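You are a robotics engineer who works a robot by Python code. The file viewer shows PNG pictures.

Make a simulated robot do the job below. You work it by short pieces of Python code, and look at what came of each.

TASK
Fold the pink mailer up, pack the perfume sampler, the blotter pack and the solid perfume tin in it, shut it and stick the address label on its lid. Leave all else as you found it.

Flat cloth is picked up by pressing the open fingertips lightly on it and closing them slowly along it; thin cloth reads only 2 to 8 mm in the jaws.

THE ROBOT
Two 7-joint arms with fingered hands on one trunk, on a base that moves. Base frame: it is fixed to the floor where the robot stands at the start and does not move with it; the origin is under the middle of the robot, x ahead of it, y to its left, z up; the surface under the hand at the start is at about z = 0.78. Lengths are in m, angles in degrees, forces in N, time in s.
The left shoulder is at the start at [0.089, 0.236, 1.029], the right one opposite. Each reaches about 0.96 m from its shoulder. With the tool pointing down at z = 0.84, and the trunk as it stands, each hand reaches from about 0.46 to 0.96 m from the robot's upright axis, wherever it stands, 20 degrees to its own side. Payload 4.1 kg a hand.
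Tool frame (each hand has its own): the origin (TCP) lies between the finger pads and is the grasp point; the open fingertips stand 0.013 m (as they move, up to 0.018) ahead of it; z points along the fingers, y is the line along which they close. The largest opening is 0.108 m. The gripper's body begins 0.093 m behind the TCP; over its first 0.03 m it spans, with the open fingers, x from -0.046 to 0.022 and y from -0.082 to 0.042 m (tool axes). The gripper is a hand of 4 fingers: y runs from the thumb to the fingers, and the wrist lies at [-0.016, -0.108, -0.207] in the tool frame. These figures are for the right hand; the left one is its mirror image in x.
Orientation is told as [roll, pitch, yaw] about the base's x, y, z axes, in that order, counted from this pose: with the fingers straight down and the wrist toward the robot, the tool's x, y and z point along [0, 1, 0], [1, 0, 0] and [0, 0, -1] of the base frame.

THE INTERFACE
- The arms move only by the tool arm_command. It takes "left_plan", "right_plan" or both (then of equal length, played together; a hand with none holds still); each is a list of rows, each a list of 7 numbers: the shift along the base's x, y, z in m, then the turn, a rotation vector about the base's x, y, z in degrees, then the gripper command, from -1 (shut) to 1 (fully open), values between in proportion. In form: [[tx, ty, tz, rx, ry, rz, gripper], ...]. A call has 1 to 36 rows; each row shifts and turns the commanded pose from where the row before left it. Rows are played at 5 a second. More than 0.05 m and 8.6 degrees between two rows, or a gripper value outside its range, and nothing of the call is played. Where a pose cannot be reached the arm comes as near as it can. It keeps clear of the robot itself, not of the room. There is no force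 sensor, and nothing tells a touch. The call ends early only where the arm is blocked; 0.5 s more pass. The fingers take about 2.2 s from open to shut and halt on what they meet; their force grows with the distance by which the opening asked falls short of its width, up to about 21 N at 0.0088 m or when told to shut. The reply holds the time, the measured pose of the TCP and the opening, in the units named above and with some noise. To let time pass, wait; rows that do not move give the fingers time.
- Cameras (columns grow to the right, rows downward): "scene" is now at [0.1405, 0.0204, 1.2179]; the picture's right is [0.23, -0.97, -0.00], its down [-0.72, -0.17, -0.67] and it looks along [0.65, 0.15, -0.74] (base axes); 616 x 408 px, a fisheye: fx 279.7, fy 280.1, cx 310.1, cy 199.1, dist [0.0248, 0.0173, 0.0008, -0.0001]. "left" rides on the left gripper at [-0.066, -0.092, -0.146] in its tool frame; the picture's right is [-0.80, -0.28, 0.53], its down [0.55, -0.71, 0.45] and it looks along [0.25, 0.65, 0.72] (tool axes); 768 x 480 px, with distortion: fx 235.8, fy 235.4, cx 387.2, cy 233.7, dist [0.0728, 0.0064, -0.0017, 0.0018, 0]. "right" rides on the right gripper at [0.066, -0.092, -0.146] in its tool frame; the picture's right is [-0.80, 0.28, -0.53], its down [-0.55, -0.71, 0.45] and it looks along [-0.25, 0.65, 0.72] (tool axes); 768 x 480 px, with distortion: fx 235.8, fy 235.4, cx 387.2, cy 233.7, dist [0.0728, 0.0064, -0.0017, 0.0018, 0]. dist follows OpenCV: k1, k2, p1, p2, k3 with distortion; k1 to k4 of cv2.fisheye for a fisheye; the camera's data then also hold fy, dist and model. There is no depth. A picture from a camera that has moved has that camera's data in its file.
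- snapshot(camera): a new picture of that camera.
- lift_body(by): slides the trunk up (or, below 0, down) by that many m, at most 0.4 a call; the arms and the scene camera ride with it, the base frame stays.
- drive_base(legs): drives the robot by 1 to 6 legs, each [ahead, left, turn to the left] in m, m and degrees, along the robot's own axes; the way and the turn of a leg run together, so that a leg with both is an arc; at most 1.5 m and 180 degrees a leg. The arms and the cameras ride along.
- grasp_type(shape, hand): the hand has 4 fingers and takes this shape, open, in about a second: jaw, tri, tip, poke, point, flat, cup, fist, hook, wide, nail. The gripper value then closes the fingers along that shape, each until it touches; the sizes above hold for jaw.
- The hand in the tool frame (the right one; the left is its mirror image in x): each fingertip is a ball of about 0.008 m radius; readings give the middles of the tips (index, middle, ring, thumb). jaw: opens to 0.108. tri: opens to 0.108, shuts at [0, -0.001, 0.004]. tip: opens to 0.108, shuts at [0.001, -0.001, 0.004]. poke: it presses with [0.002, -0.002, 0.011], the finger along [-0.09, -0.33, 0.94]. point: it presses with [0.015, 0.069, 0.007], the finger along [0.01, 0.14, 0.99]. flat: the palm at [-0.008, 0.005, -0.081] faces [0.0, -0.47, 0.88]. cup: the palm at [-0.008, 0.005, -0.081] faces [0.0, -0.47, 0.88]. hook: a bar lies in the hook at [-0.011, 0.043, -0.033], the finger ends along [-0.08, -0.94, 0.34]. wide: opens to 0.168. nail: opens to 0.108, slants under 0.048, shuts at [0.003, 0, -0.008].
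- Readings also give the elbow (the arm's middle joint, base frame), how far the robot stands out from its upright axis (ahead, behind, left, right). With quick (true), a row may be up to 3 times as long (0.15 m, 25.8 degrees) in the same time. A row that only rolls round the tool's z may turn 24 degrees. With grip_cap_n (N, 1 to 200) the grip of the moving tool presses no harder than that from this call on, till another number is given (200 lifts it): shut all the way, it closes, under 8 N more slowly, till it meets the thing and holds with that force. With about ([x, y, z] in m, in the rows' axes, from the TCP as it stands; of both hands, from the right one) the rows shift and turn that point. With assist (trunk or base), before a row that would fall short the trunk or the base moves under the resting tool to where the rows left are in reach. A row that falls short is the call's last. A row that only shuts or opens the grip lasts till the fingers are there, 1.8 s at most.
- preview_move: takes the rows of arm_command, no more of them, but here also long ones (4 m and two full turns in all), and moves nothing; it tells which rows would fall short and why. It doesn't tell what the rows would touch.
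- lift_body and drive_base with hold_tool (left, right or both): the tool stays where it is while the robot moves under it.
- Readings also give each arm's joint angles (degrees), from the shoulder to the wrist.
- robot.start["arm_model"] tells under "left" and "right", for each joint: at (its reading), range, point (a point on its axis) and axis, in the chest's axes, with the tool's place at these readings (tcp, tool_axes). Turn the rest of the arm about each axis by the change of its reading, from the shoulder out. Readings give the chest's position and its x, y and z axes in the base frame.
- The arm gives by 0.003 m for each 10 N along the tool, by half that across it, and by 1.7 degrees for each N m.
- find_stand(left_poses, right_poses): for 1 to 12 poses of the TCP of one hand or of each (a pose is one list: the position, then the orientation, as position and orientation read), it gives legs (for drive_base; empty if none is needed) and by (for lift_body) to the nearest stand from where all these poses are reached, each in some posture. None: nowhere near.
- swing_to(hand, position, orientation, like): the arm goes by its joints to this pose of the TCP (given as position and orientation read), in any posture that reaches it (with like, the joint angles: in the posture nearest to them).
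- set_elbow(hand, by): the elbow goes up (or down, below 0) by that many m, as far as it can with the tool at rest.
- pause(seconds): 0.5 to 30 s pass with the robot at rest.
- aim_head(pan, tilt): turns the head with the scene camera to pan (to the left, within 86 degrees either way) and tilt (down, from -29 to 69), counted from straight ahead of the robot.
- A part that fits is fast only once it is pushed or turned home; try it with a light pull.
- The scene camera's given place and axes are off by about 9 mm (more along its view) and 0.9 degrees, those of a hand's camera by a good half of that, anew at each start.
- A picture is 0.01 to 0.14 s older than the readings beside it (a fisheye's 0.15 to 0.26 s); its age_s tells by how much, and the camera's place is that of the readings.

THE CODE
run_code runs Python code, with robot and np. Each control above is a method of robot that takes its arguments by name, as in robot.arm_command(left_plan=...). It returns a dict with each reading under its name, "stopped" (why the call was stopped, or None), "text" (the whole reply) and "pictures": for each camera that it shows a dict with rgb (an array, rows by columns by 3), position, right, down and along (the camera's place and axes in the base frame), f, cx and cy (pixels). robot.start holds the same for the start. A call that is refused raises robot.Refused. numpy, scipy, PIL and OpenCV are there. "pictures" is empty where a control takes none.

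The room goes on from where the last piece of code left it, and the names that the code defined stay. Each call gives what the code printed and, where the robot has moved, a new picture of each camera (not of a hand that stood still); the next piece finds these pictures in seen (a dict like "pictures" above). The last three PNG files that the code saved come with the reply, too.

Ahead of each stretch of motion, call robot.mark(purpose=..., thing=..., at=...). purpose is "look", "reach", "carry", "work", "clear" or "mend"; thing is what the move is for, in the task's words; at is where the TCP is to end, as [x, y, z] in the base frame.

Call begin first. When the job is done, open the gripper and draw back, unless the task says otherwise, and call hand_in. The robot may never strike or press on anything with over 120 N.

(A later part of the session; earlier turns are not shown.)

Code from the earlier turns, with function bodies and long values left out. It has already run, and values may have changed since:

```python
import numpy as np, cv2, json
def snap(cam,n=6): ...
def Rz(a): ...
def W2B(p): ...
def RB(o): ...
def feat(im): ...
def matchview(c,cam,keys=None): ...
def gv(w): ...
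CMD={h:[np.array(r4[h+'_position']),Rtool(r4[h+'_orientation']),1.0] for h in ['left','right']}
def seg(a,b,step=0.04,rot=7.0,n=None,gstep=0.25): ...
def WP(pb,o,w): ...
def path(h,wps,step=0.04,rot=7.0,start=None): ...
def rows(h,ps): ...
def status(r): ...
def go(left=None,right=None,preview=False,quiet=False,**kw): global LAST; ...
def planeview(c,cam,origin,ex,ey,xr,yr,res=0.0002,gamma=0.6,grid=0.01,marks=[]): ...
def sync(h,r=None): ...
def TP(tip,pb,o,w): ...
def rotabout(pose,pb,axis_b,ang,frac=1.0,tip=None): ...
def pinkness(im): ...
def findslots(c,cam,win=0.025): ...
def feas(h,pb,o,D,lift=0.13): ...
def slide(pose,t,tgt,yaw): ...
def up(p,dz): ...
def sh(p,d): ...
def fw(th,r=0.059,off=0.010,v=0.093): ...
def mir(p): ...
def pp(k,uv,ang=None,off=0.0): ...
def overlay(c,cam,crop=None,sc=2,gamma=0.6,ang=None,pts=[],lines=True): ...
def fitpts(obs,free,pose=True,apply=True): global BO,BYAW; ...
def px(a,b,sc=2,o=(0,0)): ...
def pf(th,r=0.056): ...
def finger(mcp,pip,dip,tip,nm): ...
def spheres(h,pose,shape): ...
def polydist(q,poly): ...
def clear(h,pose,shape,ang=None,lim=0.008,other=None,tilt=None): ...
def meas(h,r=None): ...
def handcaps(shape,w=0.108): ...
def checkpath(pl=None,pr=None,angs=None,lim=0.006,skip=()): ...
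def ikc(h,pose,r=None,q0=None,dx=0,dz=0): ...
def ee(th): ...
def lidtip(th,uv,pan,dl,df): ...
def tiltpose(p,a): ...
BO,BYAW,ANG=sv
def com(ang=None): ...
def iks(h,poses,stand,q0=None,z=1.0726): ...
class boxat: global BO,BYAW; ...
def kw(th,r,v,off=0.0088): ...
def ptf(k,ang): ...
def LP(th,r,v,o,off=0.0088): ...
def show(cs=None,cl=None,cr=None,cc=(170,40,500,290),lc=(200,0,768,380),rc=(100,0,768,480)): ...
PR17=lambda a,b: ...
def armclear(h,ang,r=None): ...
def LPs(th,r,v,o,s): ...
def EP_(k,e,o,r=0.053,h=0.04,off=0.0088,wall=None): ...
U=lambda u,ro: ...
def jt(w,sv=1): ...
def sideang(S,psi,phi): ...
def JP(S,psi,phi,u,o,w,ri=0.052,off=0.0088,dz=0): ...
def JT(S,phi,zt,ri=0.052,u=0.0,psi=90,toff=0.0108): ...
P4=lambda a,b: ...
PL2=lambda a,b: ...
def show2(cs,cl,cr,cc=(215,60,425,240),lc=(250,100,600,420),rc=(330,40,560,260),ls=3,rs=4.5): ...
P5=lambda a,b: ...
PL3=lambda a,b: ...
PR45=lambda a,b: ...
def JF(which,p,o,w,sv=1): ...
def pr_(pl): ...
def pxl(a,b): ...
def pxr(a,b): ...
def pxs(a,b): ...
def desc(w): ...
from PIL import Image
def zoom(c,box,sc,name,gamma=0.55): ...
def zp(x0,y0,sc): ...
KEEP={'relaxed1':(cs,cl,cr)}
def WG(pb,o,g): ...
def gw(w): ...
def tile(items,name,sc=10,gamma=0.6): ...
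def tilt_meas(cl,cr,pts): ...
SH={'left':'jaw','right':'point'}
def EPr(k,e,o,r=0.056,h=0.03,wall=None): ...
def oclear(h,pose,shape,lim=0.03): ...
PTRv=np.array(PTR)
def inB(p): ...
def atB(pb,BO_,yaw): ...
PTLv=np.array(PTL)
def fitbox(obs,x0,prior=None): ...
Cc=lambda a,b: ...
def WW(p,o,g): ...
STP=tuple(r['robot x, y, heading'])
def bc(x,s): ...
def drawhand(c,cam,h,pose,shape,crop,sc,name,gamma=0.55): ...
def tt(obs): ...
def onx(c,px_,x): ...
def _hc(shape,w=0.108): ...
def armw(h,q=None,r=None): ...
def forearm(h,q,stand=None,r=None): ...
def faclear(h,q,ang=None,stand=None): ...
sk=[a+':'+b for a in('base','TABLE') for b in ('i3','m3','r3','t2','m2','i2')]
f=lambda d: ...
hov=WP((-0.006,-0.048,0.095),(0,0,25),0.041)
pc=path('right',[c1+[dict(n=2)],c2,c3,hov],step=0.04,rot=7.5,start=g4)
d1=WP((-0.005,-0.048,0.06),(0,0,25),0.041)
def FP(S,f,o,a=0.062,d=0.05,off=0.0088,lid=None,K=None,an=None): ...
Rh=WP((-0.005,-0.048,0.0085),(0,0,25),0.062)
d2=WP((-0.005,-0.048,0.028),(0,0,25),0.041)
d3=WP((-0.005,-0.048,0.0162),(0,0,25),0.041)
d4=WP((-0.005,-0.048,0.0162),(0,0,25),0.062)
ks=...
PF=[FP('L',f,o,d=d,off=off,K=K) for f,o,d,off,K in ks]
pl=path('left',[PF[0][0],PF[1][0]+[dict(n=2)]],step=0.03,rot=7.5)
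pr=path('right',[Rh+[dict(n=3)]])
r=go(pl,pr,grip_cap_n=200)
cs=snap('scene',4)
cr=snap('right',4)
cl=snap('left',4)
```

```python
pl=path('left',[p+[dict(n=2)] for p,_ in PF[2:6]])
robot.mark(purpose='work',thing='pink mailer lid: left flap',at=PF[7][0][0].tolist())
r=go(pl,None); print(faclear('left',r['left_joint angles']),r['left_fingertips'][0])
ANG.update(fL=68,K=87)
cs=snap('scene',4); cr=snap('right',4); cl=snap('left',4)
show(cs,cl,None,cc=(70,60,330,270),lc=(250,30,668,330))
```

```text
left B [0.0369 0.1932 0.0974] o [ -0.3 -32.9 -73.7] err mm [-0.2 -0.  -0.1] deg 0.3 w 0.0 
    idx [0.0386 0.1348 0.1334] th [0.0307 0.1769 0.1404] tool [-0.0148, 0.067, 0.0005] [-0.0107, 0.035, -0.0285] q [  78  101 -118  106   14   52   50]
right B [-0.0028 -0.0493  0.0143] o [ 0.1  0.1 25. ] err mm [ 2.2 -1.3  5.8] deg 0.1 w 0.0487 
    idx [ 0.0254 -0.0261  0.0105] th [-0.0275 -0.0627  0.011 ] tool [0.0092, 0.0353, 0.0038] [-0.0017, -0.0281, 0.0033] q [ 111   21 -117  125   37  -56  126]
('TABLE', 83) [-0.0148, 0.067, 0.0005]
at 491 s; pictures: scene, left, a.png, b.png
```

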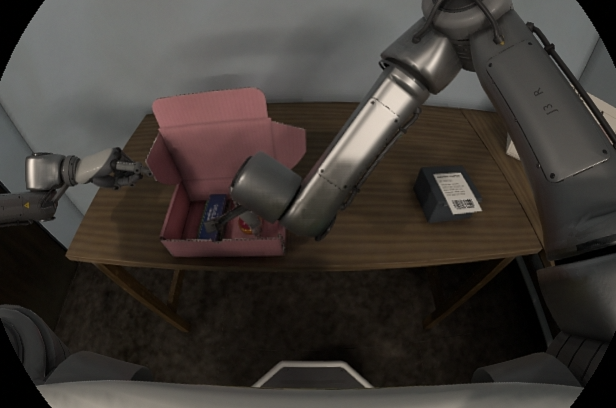

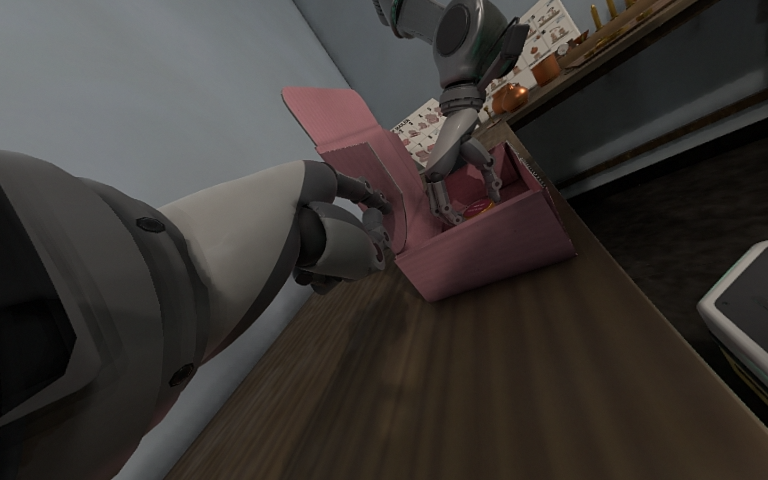

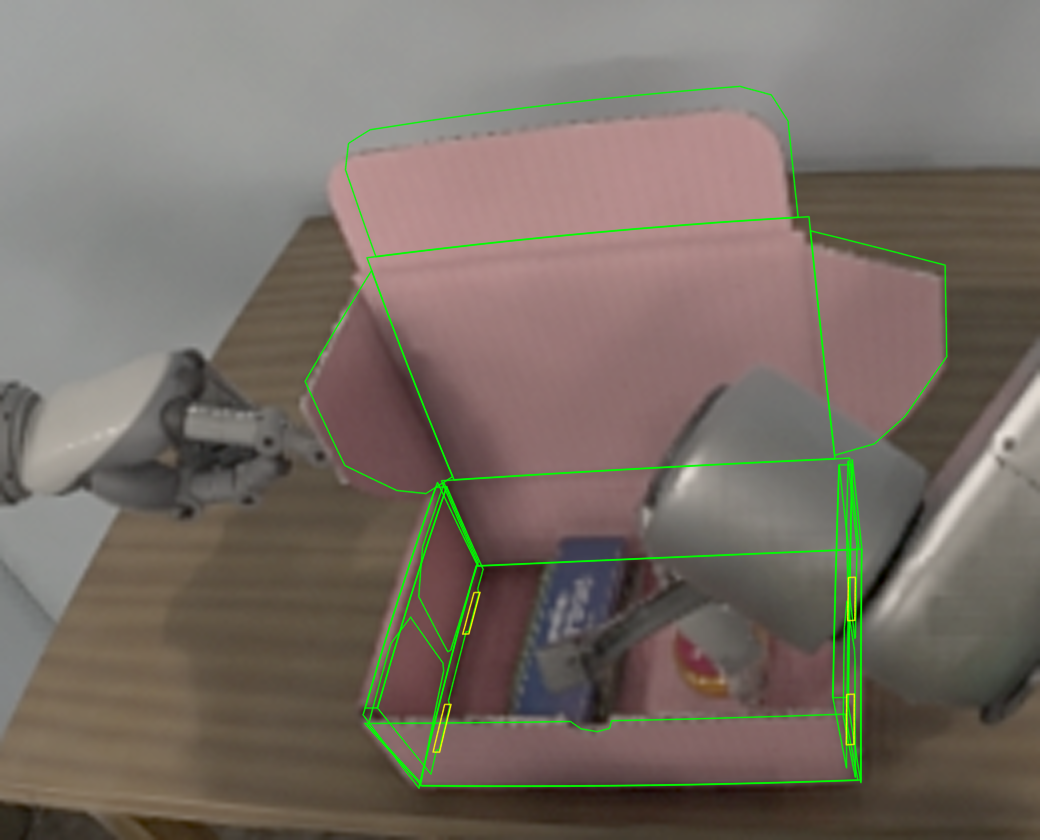

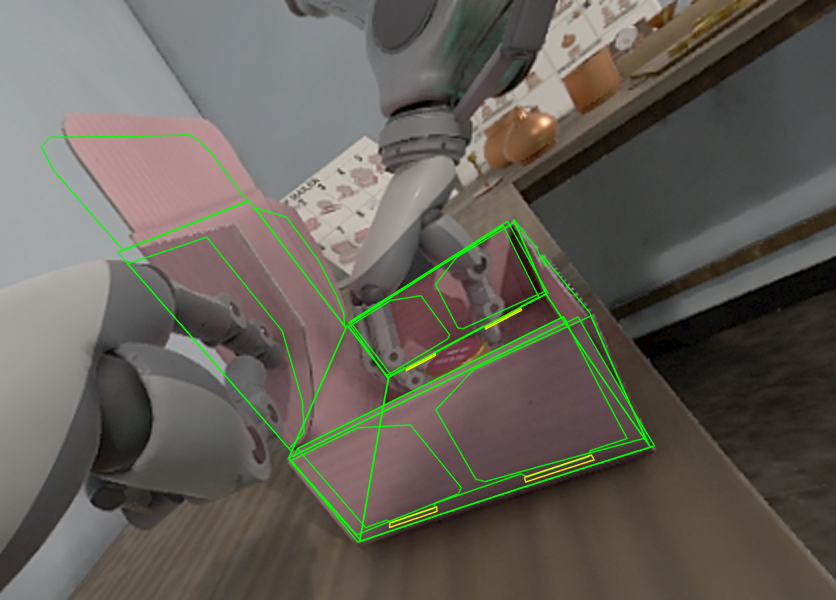

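```python
ANG.update(lid=6,K=87)
k90=FP('L',90,(0,-33,-70),d=0.043,lid=5)[0]; k112=FP('L',113,(0,-33,-66),d=0.043,lid=3)[0]
b90=FP('L',88,(0,-33,-70),d=0.043,lid=4)[0]; b65=FP('L',62,(0,-33,-72),d=0.045,lid=4)[0]; b40=FP('L',45,(0,-31,-72),d=0.05,off=0.02,lid=4)[0]
robot.mark(purpose='work',thing='pink mailer lid: left flap',at=k112[0].tolist())
pl=path('left',[k90+[dict(n=2)],k112+[dict(n=2)],k112+[dict(n=2)]])
r=go(pl,None,quiet=True)
cs0=snap('scene',3); cl0=snap('left',3)
r=go(path('left',[b90+[dict(n=1)],b65+[dict(n=1)],b40+[dict(n=2)]]),None)
ANG.update(fL=58,K=86,lid=4)
cs=snap('scene',6); cl=snap('left',6)
an=dict(ANG); an.update(fL=112,lid=3)
Image.fromarray(overlay(cs0,'scene',crop=(90,60,330,270),sc=4,ang=an)).save('c.png')
show(cs,cl,None,cc=(90,60,330,270),lc=(250,30,668,330))
```

```text
left B [0.0548 0.2183 0.0972] o [ -0.2 -31.5 -72.2] err mm [ 0.8 -0.9 -0.8] deg 0.6 w 0.1036 
    idx [0.0582 0.1592 0.1318] th [0.0493 0.2008 0.1398] tool [-0.0148, 0.067, 0.0005] [-0.0107, 0.035, -0.0285] q [  76  100 -115  101   13   54   53]
right B [-0.0029 -0.0493  0.0143] o [ 0.2  0.1 25. ] err mm [ 2.1 -1.3  5.8] deg 0.2 w 0.0487 
    idx [ 0.0253 -0.0261  0.0105] th [-0.0276 -0.0627  0.011 ] tool [0.0092, 0.0353, 0.0038] [-0.0017, -0.0281, 0.0033] q [ 111   21 -117  125   37  -56  126]
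at 494 s; pictures: scene, left, c.png, a.png, b.png
```

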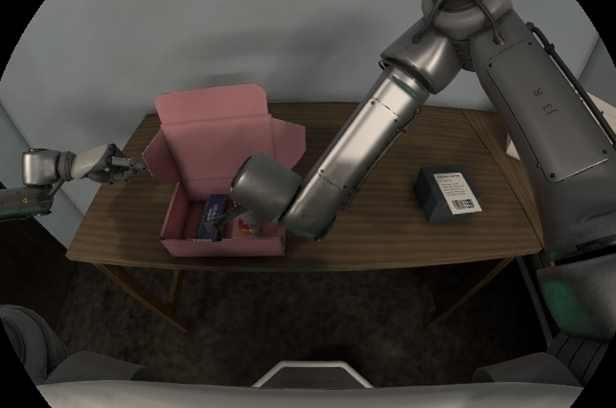

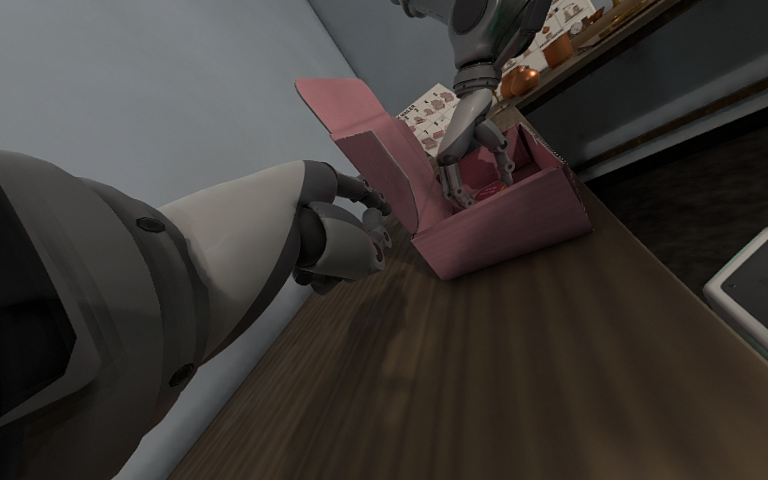

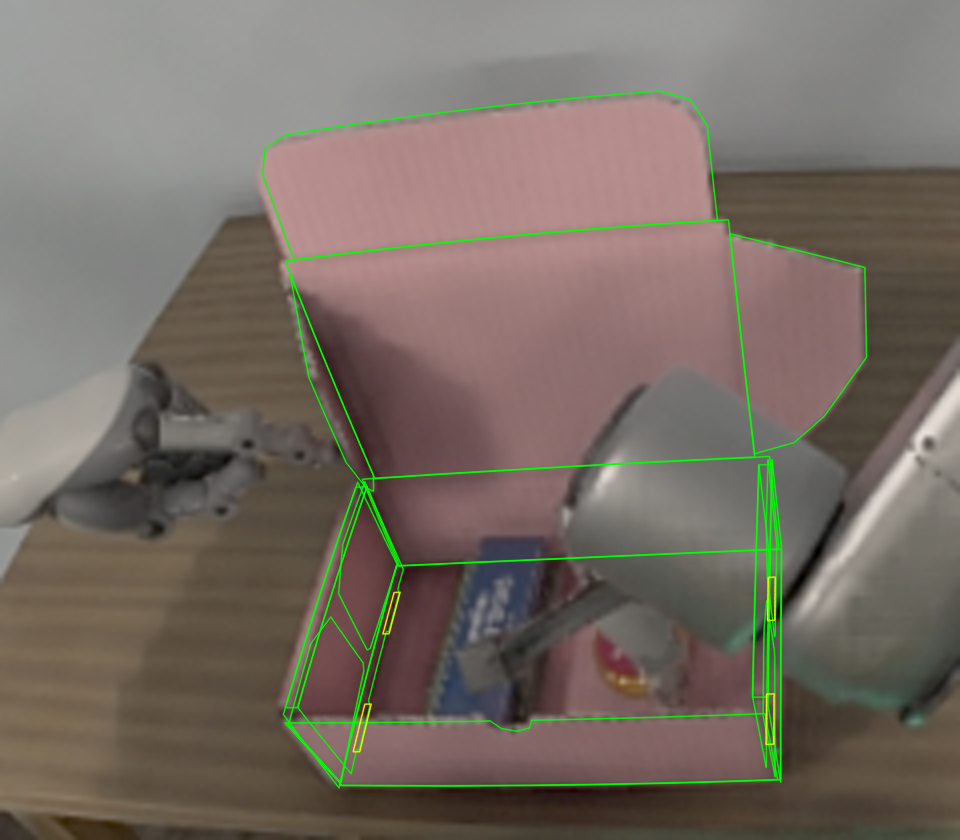

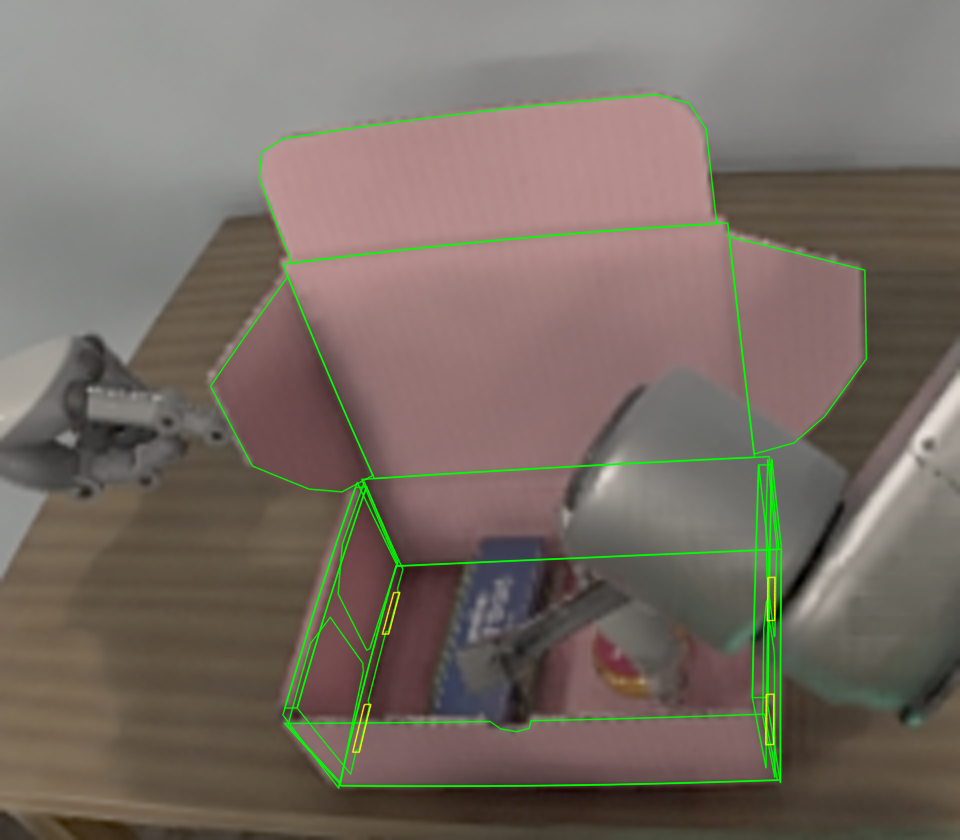

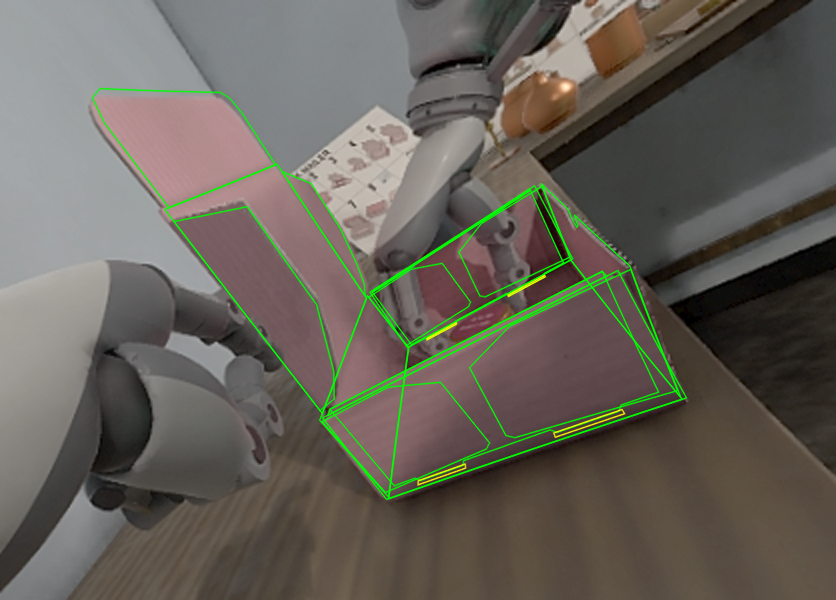

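```python
ANG.update(fL=59,lid=4,K=86)
def TK(T,lid,pitch,w,t=0.04,v=-0.02,K=87,dz=0.0,back=0.0):
    an=dict(ANG); an.update(T=T,lid=lid,K=K)
    p=pp('T',(0.2965+t,v),an,0)[0]+[0,0,dz]
    return TP((0,0,0.003+back),p,(0,pitch,0),w),an
tk=[(0,4,-14,0.07,0.06),(0,4,-14,0.06,0),(0,4,-14,0.0,0),(10,5,-34,0,0),(32,9,-55,0,0),(55,15,-70,0,0),(75,20,-81,0,0),(92,24,-88,0,0),(55,14,-68,0,0),(50,13,-66,0.06,0.05)]
TKP=[TK(T,l,pi,w,back=b) for T,l,pi,w,b in tk]
Lw=TP(PTLv,(-0.02,0.20,0.14),(0,-25,-62),.108)
Lh=TP(PTLv,(0.02,0.033,0.0375),(0,0,-48),.108)
for st in [(-0.20,0.37,0),(-0.17,0.35,0)]:
    print(st)
    for k,(p,an),s in zip(tk,TKP,iks('right',[p for p,_ in TKP],st)):
        print(k,W2B(p[0]),s[:3],clear('right',p,'jaw',an,0.005,other=('left',Lw,'point')),faclear('right',s[0],an,st))
    an=dict(ANG); an.update(lid=14,T=50)
    print('L',iks('left',[Lw,Lh],st),clear('left',Lh,'point',an,0.02))
```

```text
(-0.2, 0.37, 0)
(0, 4, -14, 0.07, 0.06) [ 0.0617 -0.02    0.322 ] (array([117,  46, -94, 109,  65, -70,  95]), np.float64(0.0), 34) {} ('T', 219)
(0, 4, -14, 0.06, 0) [ 0.0762 -0.02    0.2638] (array([106,  44, -89, 109,  56, -74,  95]), np.float64(0.0), 35) {} ('T', 176)
(0, 4, -14, 0.0, 0) [ 0.0762 -0.02    0.2638] (array([104,  43, -86, 109,  55, -76,  94]), np.float64(0.0), 35) {'T:t2': -2, 'T:r3': -2, 'T:i3': -1, 'T:m3': -1, 'T:i2': 4} ('T', 179)
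(10, 5, -34, 0, 0) [ 0.065  -0.02    0.2624] (array([ 95,  43, -87, 118,  25, -86, 104]), np.float64(0.0), 25) {'T:t2': -3, 'T:r3': -3, 'T:i3': -1, 'T:m3': -1, 'T:i2': 1} ('T', 177)
(32, 9, -55, 0, 0) [ 0.0376 -0.02    0.2533] (array([ 76,  37, -80, 121, -13, -97,  96]), np.float64(0.0), 17) {'T:t2': -2, 'T:r3': -2, 'T:i3': -1, 'T:m3': -1, 'T:i2': 3} ('F', 136)
(55, 15, -70, 0, 0) [ 0.0096 -0.02    0.2343] (array([ 52,  26, -66, 116, -47, -86,  80]), np.float64(0.0), 28) {'T:t2': -2, 'T:i3': -1, 'T:m3': -1, 'T:r3': -1} ('TABLE', 51)
(75, 20, -81, 0, 0) [-0.0063 -0.02    0.2135] (array([ 39,  21, -60, 110, -69, -71,  83]), np.float64(0.0), 34) {'T:t2': -3, 'T:i3': -1, 'T:m3': -1, 'T:r3': -1} ('TABLE', -22)
(92, 24, -88, 0, 0) [-0.013  -0.02    0.1955] (array([ 33,  20, -57, 104, -84, -66,  92]), np.float64(0.0), 39) {'T:t2': -3, 'T:i3': -2, 'T:m3': -2, 'T:r3': -1, 'T:t1': 2} ('TABLE', -49)
(55, 14, -68, 0, 0) [ 0.0125 -0.02    0.2356] (array([ 36,  11, -47, 115, -53, -69,  60]), np.float64(0.0), 29) {'T:t2': -2, 'T:i3': -1, 'T:m3': -1, 'T:r3': -1} ('TABLE', -46)
(50, 13, -66, 0.06, 0.05) [-0.0287 -0.02    0.2602] (array([ 36,   6, -47, 122, -51, -75,  50]), np.float64(0.0), 21) {} ('TABLE', -50)
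L [(array([ 70,  92, -96, 111,   2,  24,  75]), np.float64(0.0), 33, array([0.01, 0.96, 1.15])), (array([ 108,   57, -134,  117,   23,  -13,   90]), np.float64(0.0), 12, array([0.19, 0.79, 1.24]))] {'sL:r2': -7, 'iL:r2': -7, 'sL:r3': -6, 'iL:r3': -6, 'oL:r2': -2, 'oL:r3': -1, 'sL:t0': 2, 'iL:t0': 2, 'sL:m3': 4, 'iL:m3': 4, 'eFL:t0': 5, 'oL:t0': 5, 'sL:t1': 5, 'iL:t1': 5, 'iL:m2': 6, 'eKL:r2': 7, 'sL:m2': 7, 'fL:palm': 7, 'eKL:r3': 8, 'eFL:t1': 10, 'oL:t1': 10, 'sL:r1': 10, 'iL:r1': 10, 'oL:m3': 11, 'eFL:m2': 12, 'eFL:m3': 13, 'eFL:r2': 13, 'oL:m2': 13, 'eFL:r3': 14, 'eKL:m2': 15, 'fL:flange': 15, 'eKL:m3': 16, 'eKL:r1': 16, 'oL:r1': 17}
(-0.17, 0.35, 0)
(0, 4, -14, 0.07, 0.06) [ 0.0617 -0.02    0.322 ] (array([119,  45, -94, 113,  66, -73,  99]), np.float64(0.0), 31) {} ('T', 217)
(0, 4, -14, 0.06, 0) [ 0.0762 -0.02    0.2638] (array([108,  42, -90, 113,  57, -77, 100]), np.float64(0.0), 31) {} ('T', 175)
(0, 4, -14, 0.0, 0) [ 0.0762 -0.02    0.2638] (array([106,  42, -87, 113,  56, -78,  99]), np.float64(0.0), 31) {'T:t2': -2, 'T:r3': -2, 'T:i3': -1, 'T:m3': -1, 'T:i2': 4} ('T', 177)
(10, 5, -34, 0, 0) [ 0.065  -0.02    0.2624] (array([ 99,  41, -89, 122,  27, -90, 109]), np.float64(0.0), 21) {'T:t2': -3, 'T:r3': -3, 'T:i3': -1, 'T:m3': -1, 'T:i2': 1} ('T', 178)
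(32, 9, -55, 0, 0) [ 0.0376 -0.02    0.2533] (array([  79,   34,  -83,  124,  -11, -104,   98]), np.float64(0.0), 10) {'T:t2': -2, 'T:r3': -2, 'T:i3': -1, 'T:m3': -1, 'T:i2': 3} ('F', 136)
(55, 15, -70, 0, 0) [ 0.0096 -0.02    0.2343] (array([ 50,  21, -66, 118, -50, -88,  75]), np.float64(0.0), 26) {'T:t2': -2, 'T:i3': -1, 'T:m3': -1, 'T:r3': -1} ('TABLE', 29)
(75, 20, -81, 0, 0) [-0.0063 -0.02    0.2135] (array([ 36,  17, -60, 112, -72, -72,  79]), np.float64(0.0), 32) {'T:t2': -3, 'T:i3': -1, 'T:m3': -1, 'T:r3': -1} ('TABLE', -42)
(92, 24, -88, 0, 0) [-0.013  -0.02    0.1955] (array([ 31,  17, -58, 106, -86, -67,  88]), np.float64(0.0), 37) {'T:t2': -3, 'T:i3': -2, 'T:m3': -2, 'T:r3': -1, 'T:t1': 2} ('TABLE', -62)
(55, 14, -68, 0, 0) [ 0.0125 -0.02    0.2356] (array([ 34,   7, -50, 116, -56, -71,  57]), np.float64(0.0), 27) {'T:t2': -2, 'T:i3': -1, 'T:m3': -1, 'T:r3': -1} ('TABLE', -59)
(50, 13, -66, 0.06, 0.05) [-0.0287 -0.02    0.2602] (array([ 34,   2, -50, 124, -55, -77,  47]), np.float64(0.0), 20) {} ('TABLE', -61)
L [(array([ 66,  97, -94, 114,   2,  26,  73]), np.float64(0.0), 29, array([0.01, 0.95, 1.15])), (array([ 108,   61, -136,  122,   17,  -14,   92]), np.float64(0.0), 10, array([0.2 , 0.8 , 1.24]))] {'sL:r2': -7, 'iL:r2': -7, 'sL:r3': -6, 'iL:r3': -6, 'oL:r2': -2, 'oL:r3': -1, 'sL:t0': 2, 'iL:t0': 2, 'sL:m3': 4, 'iL:m3': 4, 'eFL:t0': 5, 'oL:t0': 5, 'sL:t1': 5, 'iL:t1': 5, 'iL:m2': 6, 'eKL:r2': 7, 'sL:m2': 7, 'fL:palm': 7, 'eKL:r3': 8, 'eFL:t1': 10, 'oL:t1': 10, 'sL:r1': 10, 'iL:r1': 10, 'oL:m3': 11, 'eFL:m2': 12, 'eFL:m3': 13, 'eFL:r2': 13, 'oL:m2': 13, 'eFL:r3': 14, 'eKL:m2': 15, 'fL:flange': 15, 'eKL:m3': 16, 'eKL:r1': 16, 'oL:r1': 17}
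at 494 s; pictures: none, as the robot has not moved
```

```python
STC=(-0.20,0.37,0)
an=dict(ANG); an.update(lid=14,T=50)
for tip,o in [((0.02,0.028),(0,0,-25)),((0.02,0.028),(0,10,-25)),((0.015,0.028),(-8,10,-30)),((0.015,0.028),(8,8,-30)),((0.01,0.028),(0,15,-35)),((0.025,0.028),(0,5,-15))]:
    Lh=TP(PTLv,(*tip,0.0375),o,.108); an2=dict(an); an2['lid']=22
    print(tip,o,iks('left',[Lh],STC)[0][:3],clear('left',Lh,'point',an2,0.02))
ksR=[(0,(0,-32,-80),0.095,0.018,14),(0,(0,-33,-84),0.053,0.017,14),(10,(0,-33,-84),0.05,0.0088,16),(30,(0,-33,-81),0.049,0.0088,18),(50,(0,-33,-78),0.047,0.0088,19),(70,(0,-33,-74),0.045,0.0088,19),(90,(0,-33,-70),0.044,0.0088,18),(112,(0,-33,-66),0.043,0.0088,17)]
Lh=TP(PTLv,(0.02,0.028,0.0375),(0,10,-25),.108)
PR=[FP('R',f,o,d=d,off=off,lid=l,K=87,an=an) for f,o,d,off,l in ksR]
for k,(p,a_),s in zip(ksR,PR,iks('right',[p for p,_ in PR],STC)): print(k[0],W2B(p[0]+p[1]@PTRv),s[:3],clear('right',p,'point',a_,0.01,other=('left',Lh,'point')),oclear('right',p,'point'),faclear('right',s[0],a_,STC))
```

```text
(0.02, 0.028) (0, 0, -25) (array([ 81,  58, -95, 128,  39, -58,  83]), np.float64(0.0), 15) {'sL:r2': 8, 'iL:r2': 8, 'sL:r3': 9, 'iL:r3': 9, 'eFL:r2': 14, 'F:t0': 15, 'eFL:r3': 15, 'oL:r2': 15, 'oL:r3': 16, 'sL:r1': 17, 'iL:r1': 17, 'F:t1': 19}
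(0.02, 0.028) (0, 10, -25) (array([ 101,   55, -112,  124,   58,  -46,   82]), np.float64(0.0), 20) {'T:flange': 9, 'T:wrist': 13, 'sL:r2': 15, 'iL:r2': 15, 'sL:r3': 16, 'iL:r3': 16}
(0.015, 0.028) (-8, 10, -30) (array([ 108,   55, -125,  122,   59,  -27,   82]), np.float64(0.0), 21) {'sL:r2': 5, 'iL:r2': 5, 'sL:r3': 6, 'iL:r3': 6, 'T:flange': 12, 'oL:r3': 12, 'oL:r2': 12, 'fL:palm': 12, 'T:wrist': 13, 'eFL:r2': 14, 'eFL:r3': 15, 'sL:r1': 15, 'iL:r1': 15, 'fL:flange': 17}
(0.015, 0.028) (8, 8, -30) (array([  99,   54, -111,  126,   52,  -53,   78]), np.float64(0.0), 17) {'sL:r3': 19, 'sL:r2': 19, 'iL:r3': 19, 'iL:r2': 19, 'T:flange': 20}
(0.01, 0.028) (0, 15, -35) (array([ 126,   39, -145,  119,   62,  -12,   84]), np.float64(21.0), 2) {'T:flange': -9, 'T:wrist': 3, 'sL:r3': 17, 'sL:r2': 17, 'iL:r3': 17, 'iL:r2': 17, 'lid:palm': 18}
(0.025, 0.028) (0, 5, -15) (array([ 87,  54, -97, 127,  48, -64,  92]), np.float64(0.0), 17) {'sL:r2': 18, 'iL:r2': 18, 'sL:r3': 19, 'iL:r3': 19}
0 [ 0.0861 -0.205   0.1362] (array([ 68,  58, -84,  56,  -6,  66,  77]), np.float64(0.0), 48) {} {} ('TABLE', 110)
0 [ 0.0851 -0.163   0.136 ] (array([ 68,  53, -81,  54, -10,  68,  78]), np.float64(0.0), 46) {'fR:i2': 8, 'fR:i3': 9} {} ('TABLE', 105)
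10 [ 0.0663 -0.1608  0.1323] (array([ 65,  56, -77,  60, -13,  65,  79]), np.float64(0.0), 49) {'fR:i3': 1, 'fR:i2': 2} {} ('TABLE', 102)
30 [ 0.0479 -0.1568  0.1274] (array([ 61,  60, -74,  70, -15,  57,  82]), np.float64(0.0), 57) {'fR:i3': 1, 'fR:i2': 5} {} ('TABLE', 92)
50 [ 0.034  -0.147   0.1231] (array([ 58,  62, -72,  78, -17,  50,  84]), np.float64(0.0), 64) {'fR:i3': 1, 'fR:i2': 7} {} ('TABLE', 84)
70 [ 0.0254 -0.1337  0.1207] (array([ 56,  65, -71,  85, -18,  41,  86]), np.float64(0.0), 58) {'fR:i3': 2, 'fR:i2': 8} {} ('TABLE', 86)
90 [ 0.0217 -0.1188  0.1204] (array([ 55,  66, -71,  92, -18,  33,  88]), np.float64(0.0), 52) {'fR:i3': 2, 'fR:i2': 8} {} ('TABLE', 85)
112 [ 0.0233 -0.1021  0.1216] (array([ 56,  66, -72,  96, -18,  24,  90]), np.float64(0.0), 47) {'fR:i3': 1, 'fR:i2': 8} {} ('TABLE', 90)
at 494 s; pictures: none, as the robot has not moved
```

```python
e1=WP((-0.004,-0.048,0.022),(0,0,25),0.064); e2=WP((-0.010,-0.046,0.105),(0,-2,23),0.066); e3=WP((-0.022,-0.03,0.27),(0,-12,4),0.07)
pr=path('right',[e1+[dict(n=2)],e2+[dict(n=3)],e3],step=0.045)
Lw=TP(PTLv,(-0.01,0.19,0.135),(0,-25,-60),.108)
pl=path('left',[Lw+[dict(n=5)]])
checkpath(pl,pr,lim=0.012,skip=sk)
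robot.mark(purpose='reach',thing='pink mailer lid: tuck flap',at=e3[0].tolist())
r=go(pl,pr)
cs0=snap('scene',6); cr0=snap('right',8); KEEP['packed']=(cs0,None,cr0)
dx=np.array([STC[0]-STP[0],STC[1]-STP[1],0])@Rz(STP[2])
r=robot.drive_base(legs=[[float(dx[0]),float(dx[1]),0.0]],hold_tool='both'); LAST=r
print(r['stopped'],r['robot x, y, heading']); status(r); sync('left'); sync('right'); STC=tuple(r['robot x, y, heading'])
cs=snap('scene',6); cr=snap('right',8); cl=snap('left',6)
show(cs,cl,cr,cc=(170,20,500,270),lc=(250,30,668,330),rc=(100,0,668,480))
```

```text
left B [-0.0265  0.2496  0.1051] o [  0.  -24.9 -60.4] err mm [ 1.4 -0.9 -0.6] deg 0.4 w 0.1036 
    idx [-0.0093  0.1892  0.1329] th [-0.0261  0.2271  0.1457] tool [-0.0148, 0.067, 0.0005] [-0.0107, 0.035, -0.0285] q [  79  118 -118  116    4   42   60]
right B [-0.0211 -0.0313  0.2707] o [  0.1 -12.1   3.7] err mm [ 0.9 -1.3  0.7] deg 0.3 w 0.0701 
    idx [ 0.0204 -0.0191  0.2753] th [-0.0621 -0.0397  0.2581] tool [0.0095, 0.0422, 0.0044] [-0.0058, -0.0431, 0.0036] q [ 144   29 -100  130   77  -67  130]
None [-0.1959, 0.3728, -0.9]
left B [-0.0238  0.25    0.1041] o [ -0.1 -24.8 -59.8] err mm [ 4.2 -0.5 -1.6] deg 0.3 w 0.1036 
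    idx [-0.0059  0.1898  0.1318] th [-0.0231  0.2275  0.1447] tool [-0.0148, 0.067, 0.0005] [-0.0107, 0.035, -0.0285] q [  84   93 -113  117   19   18   60]
right B [-0.0188 -0.0316  0.2685] o [  0.1 -11.8   3.9] err mm [ 3.2 -1.6 -1.5] deg 0.2 w 0.0701 
    idx [ 0.0226 -0.0192  0.2728] th [-0.0598 -0.0401  0.2562] tool [0.0095, 0.0422, 0.0044] [-0.0058, -0.0431, 0.0036] q [ 132   49 -114  127   62  -57  112]
at 500 s; pictures: scene, right, left, a.png, b.png, c.png
```

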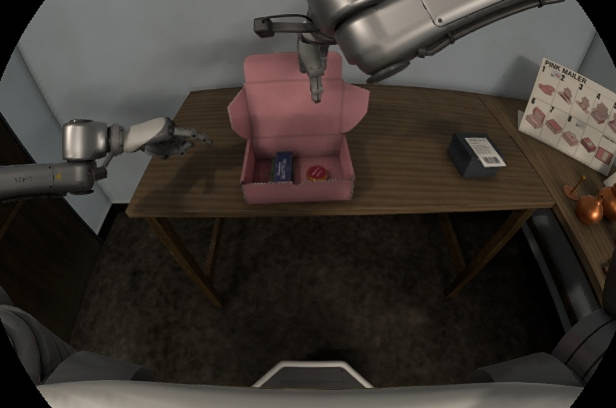

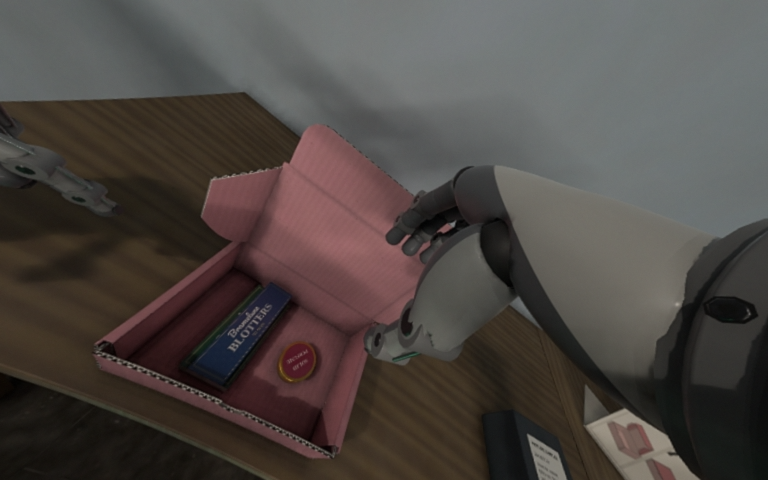

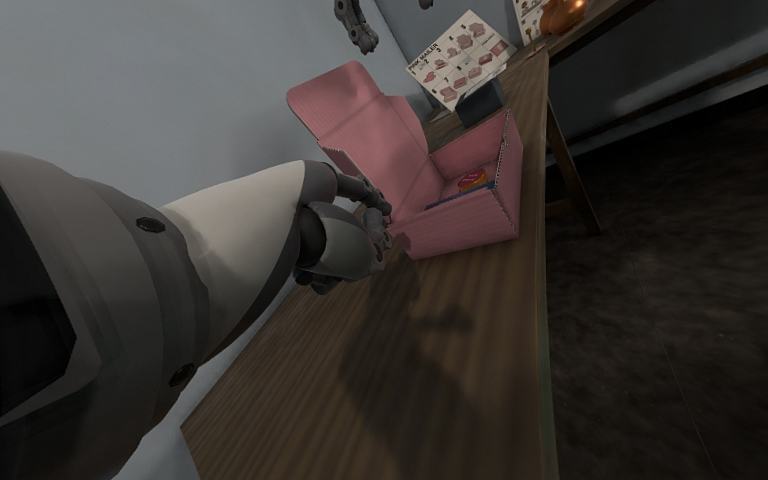

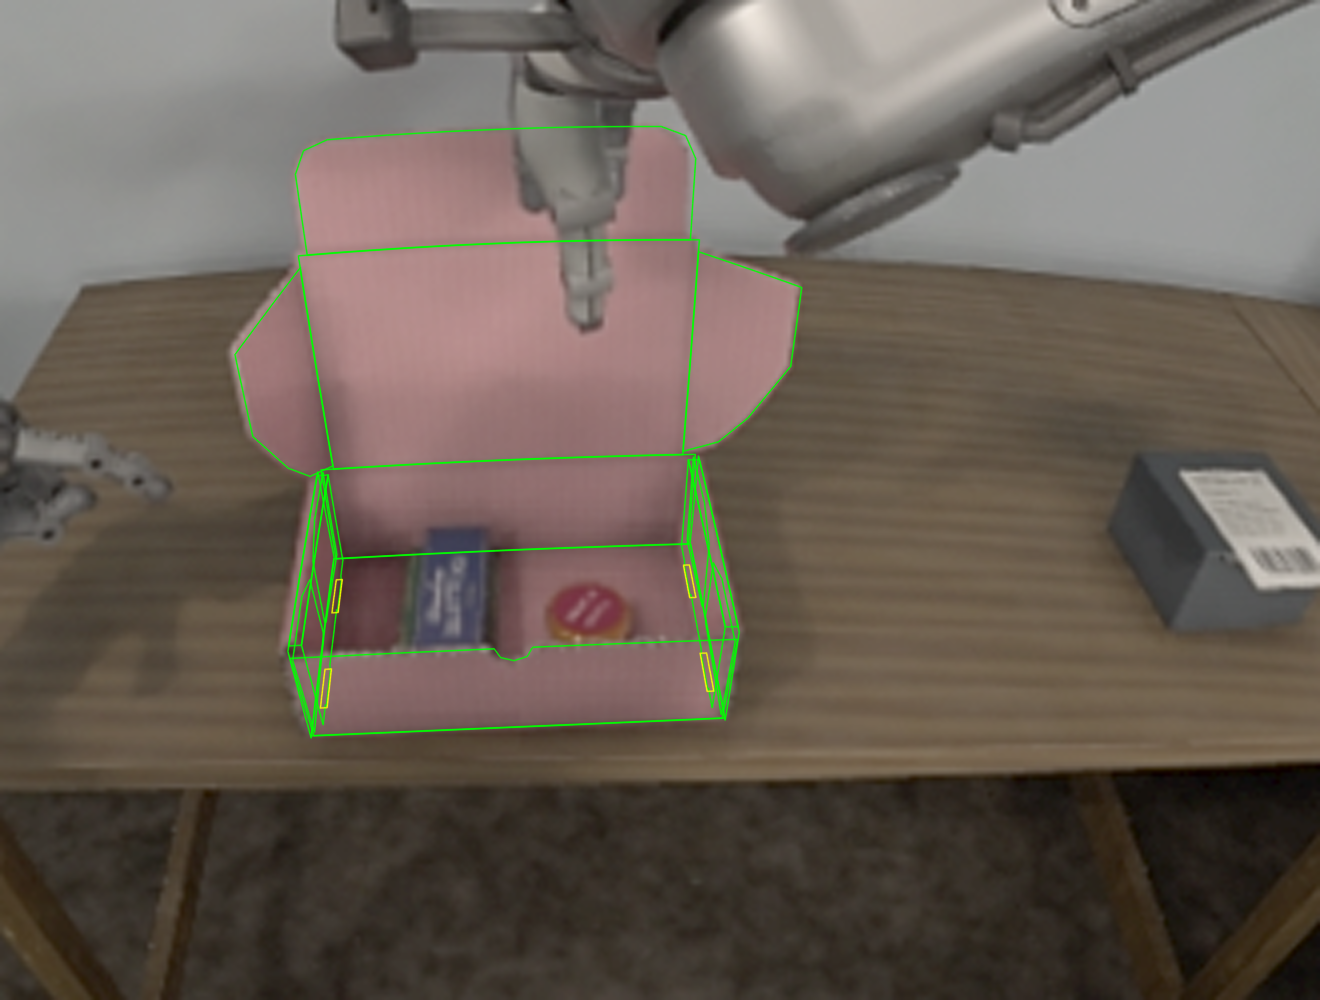

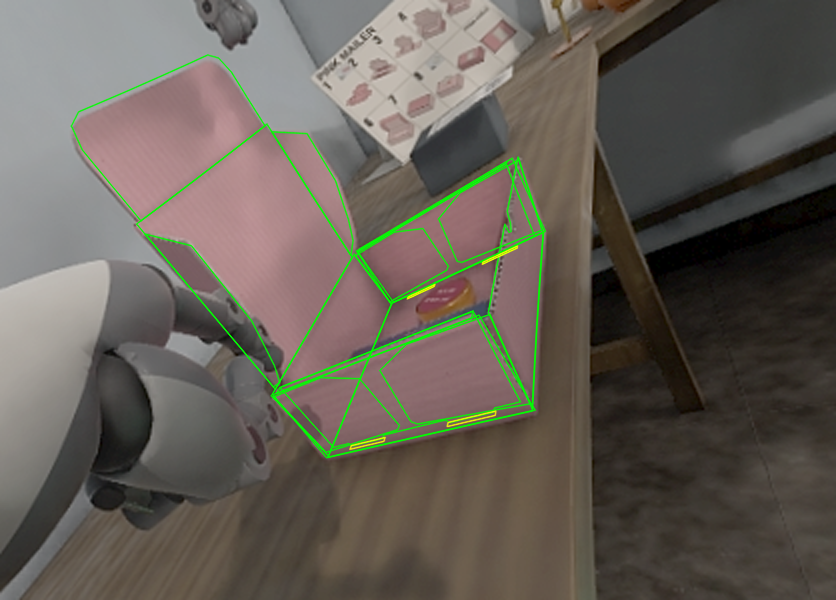

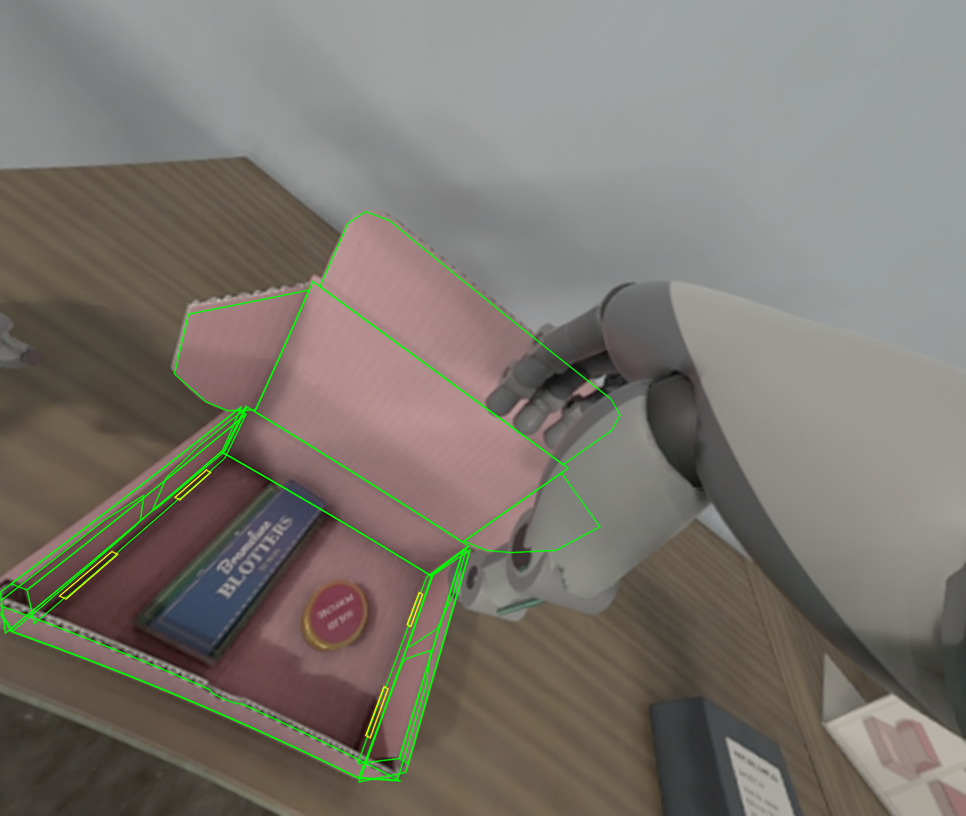

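```python
cr=snap('right',16); cl=snap('left',12); cs=snap('scene',12); KEEP['packed2']=(cs,cl,cr)
zoom(cr,(85,110,385,470),3.2,'a.png',gamma=0.45)
zoom(cl,(275,50,535,270),4.6,'b.png',gamma=0.5)
zoom(cs,(220,45,380,210),6.5,'c.png',gamma=0.6)
```

```text
at 500 s; pictures: a.png, b.png, c.png
```

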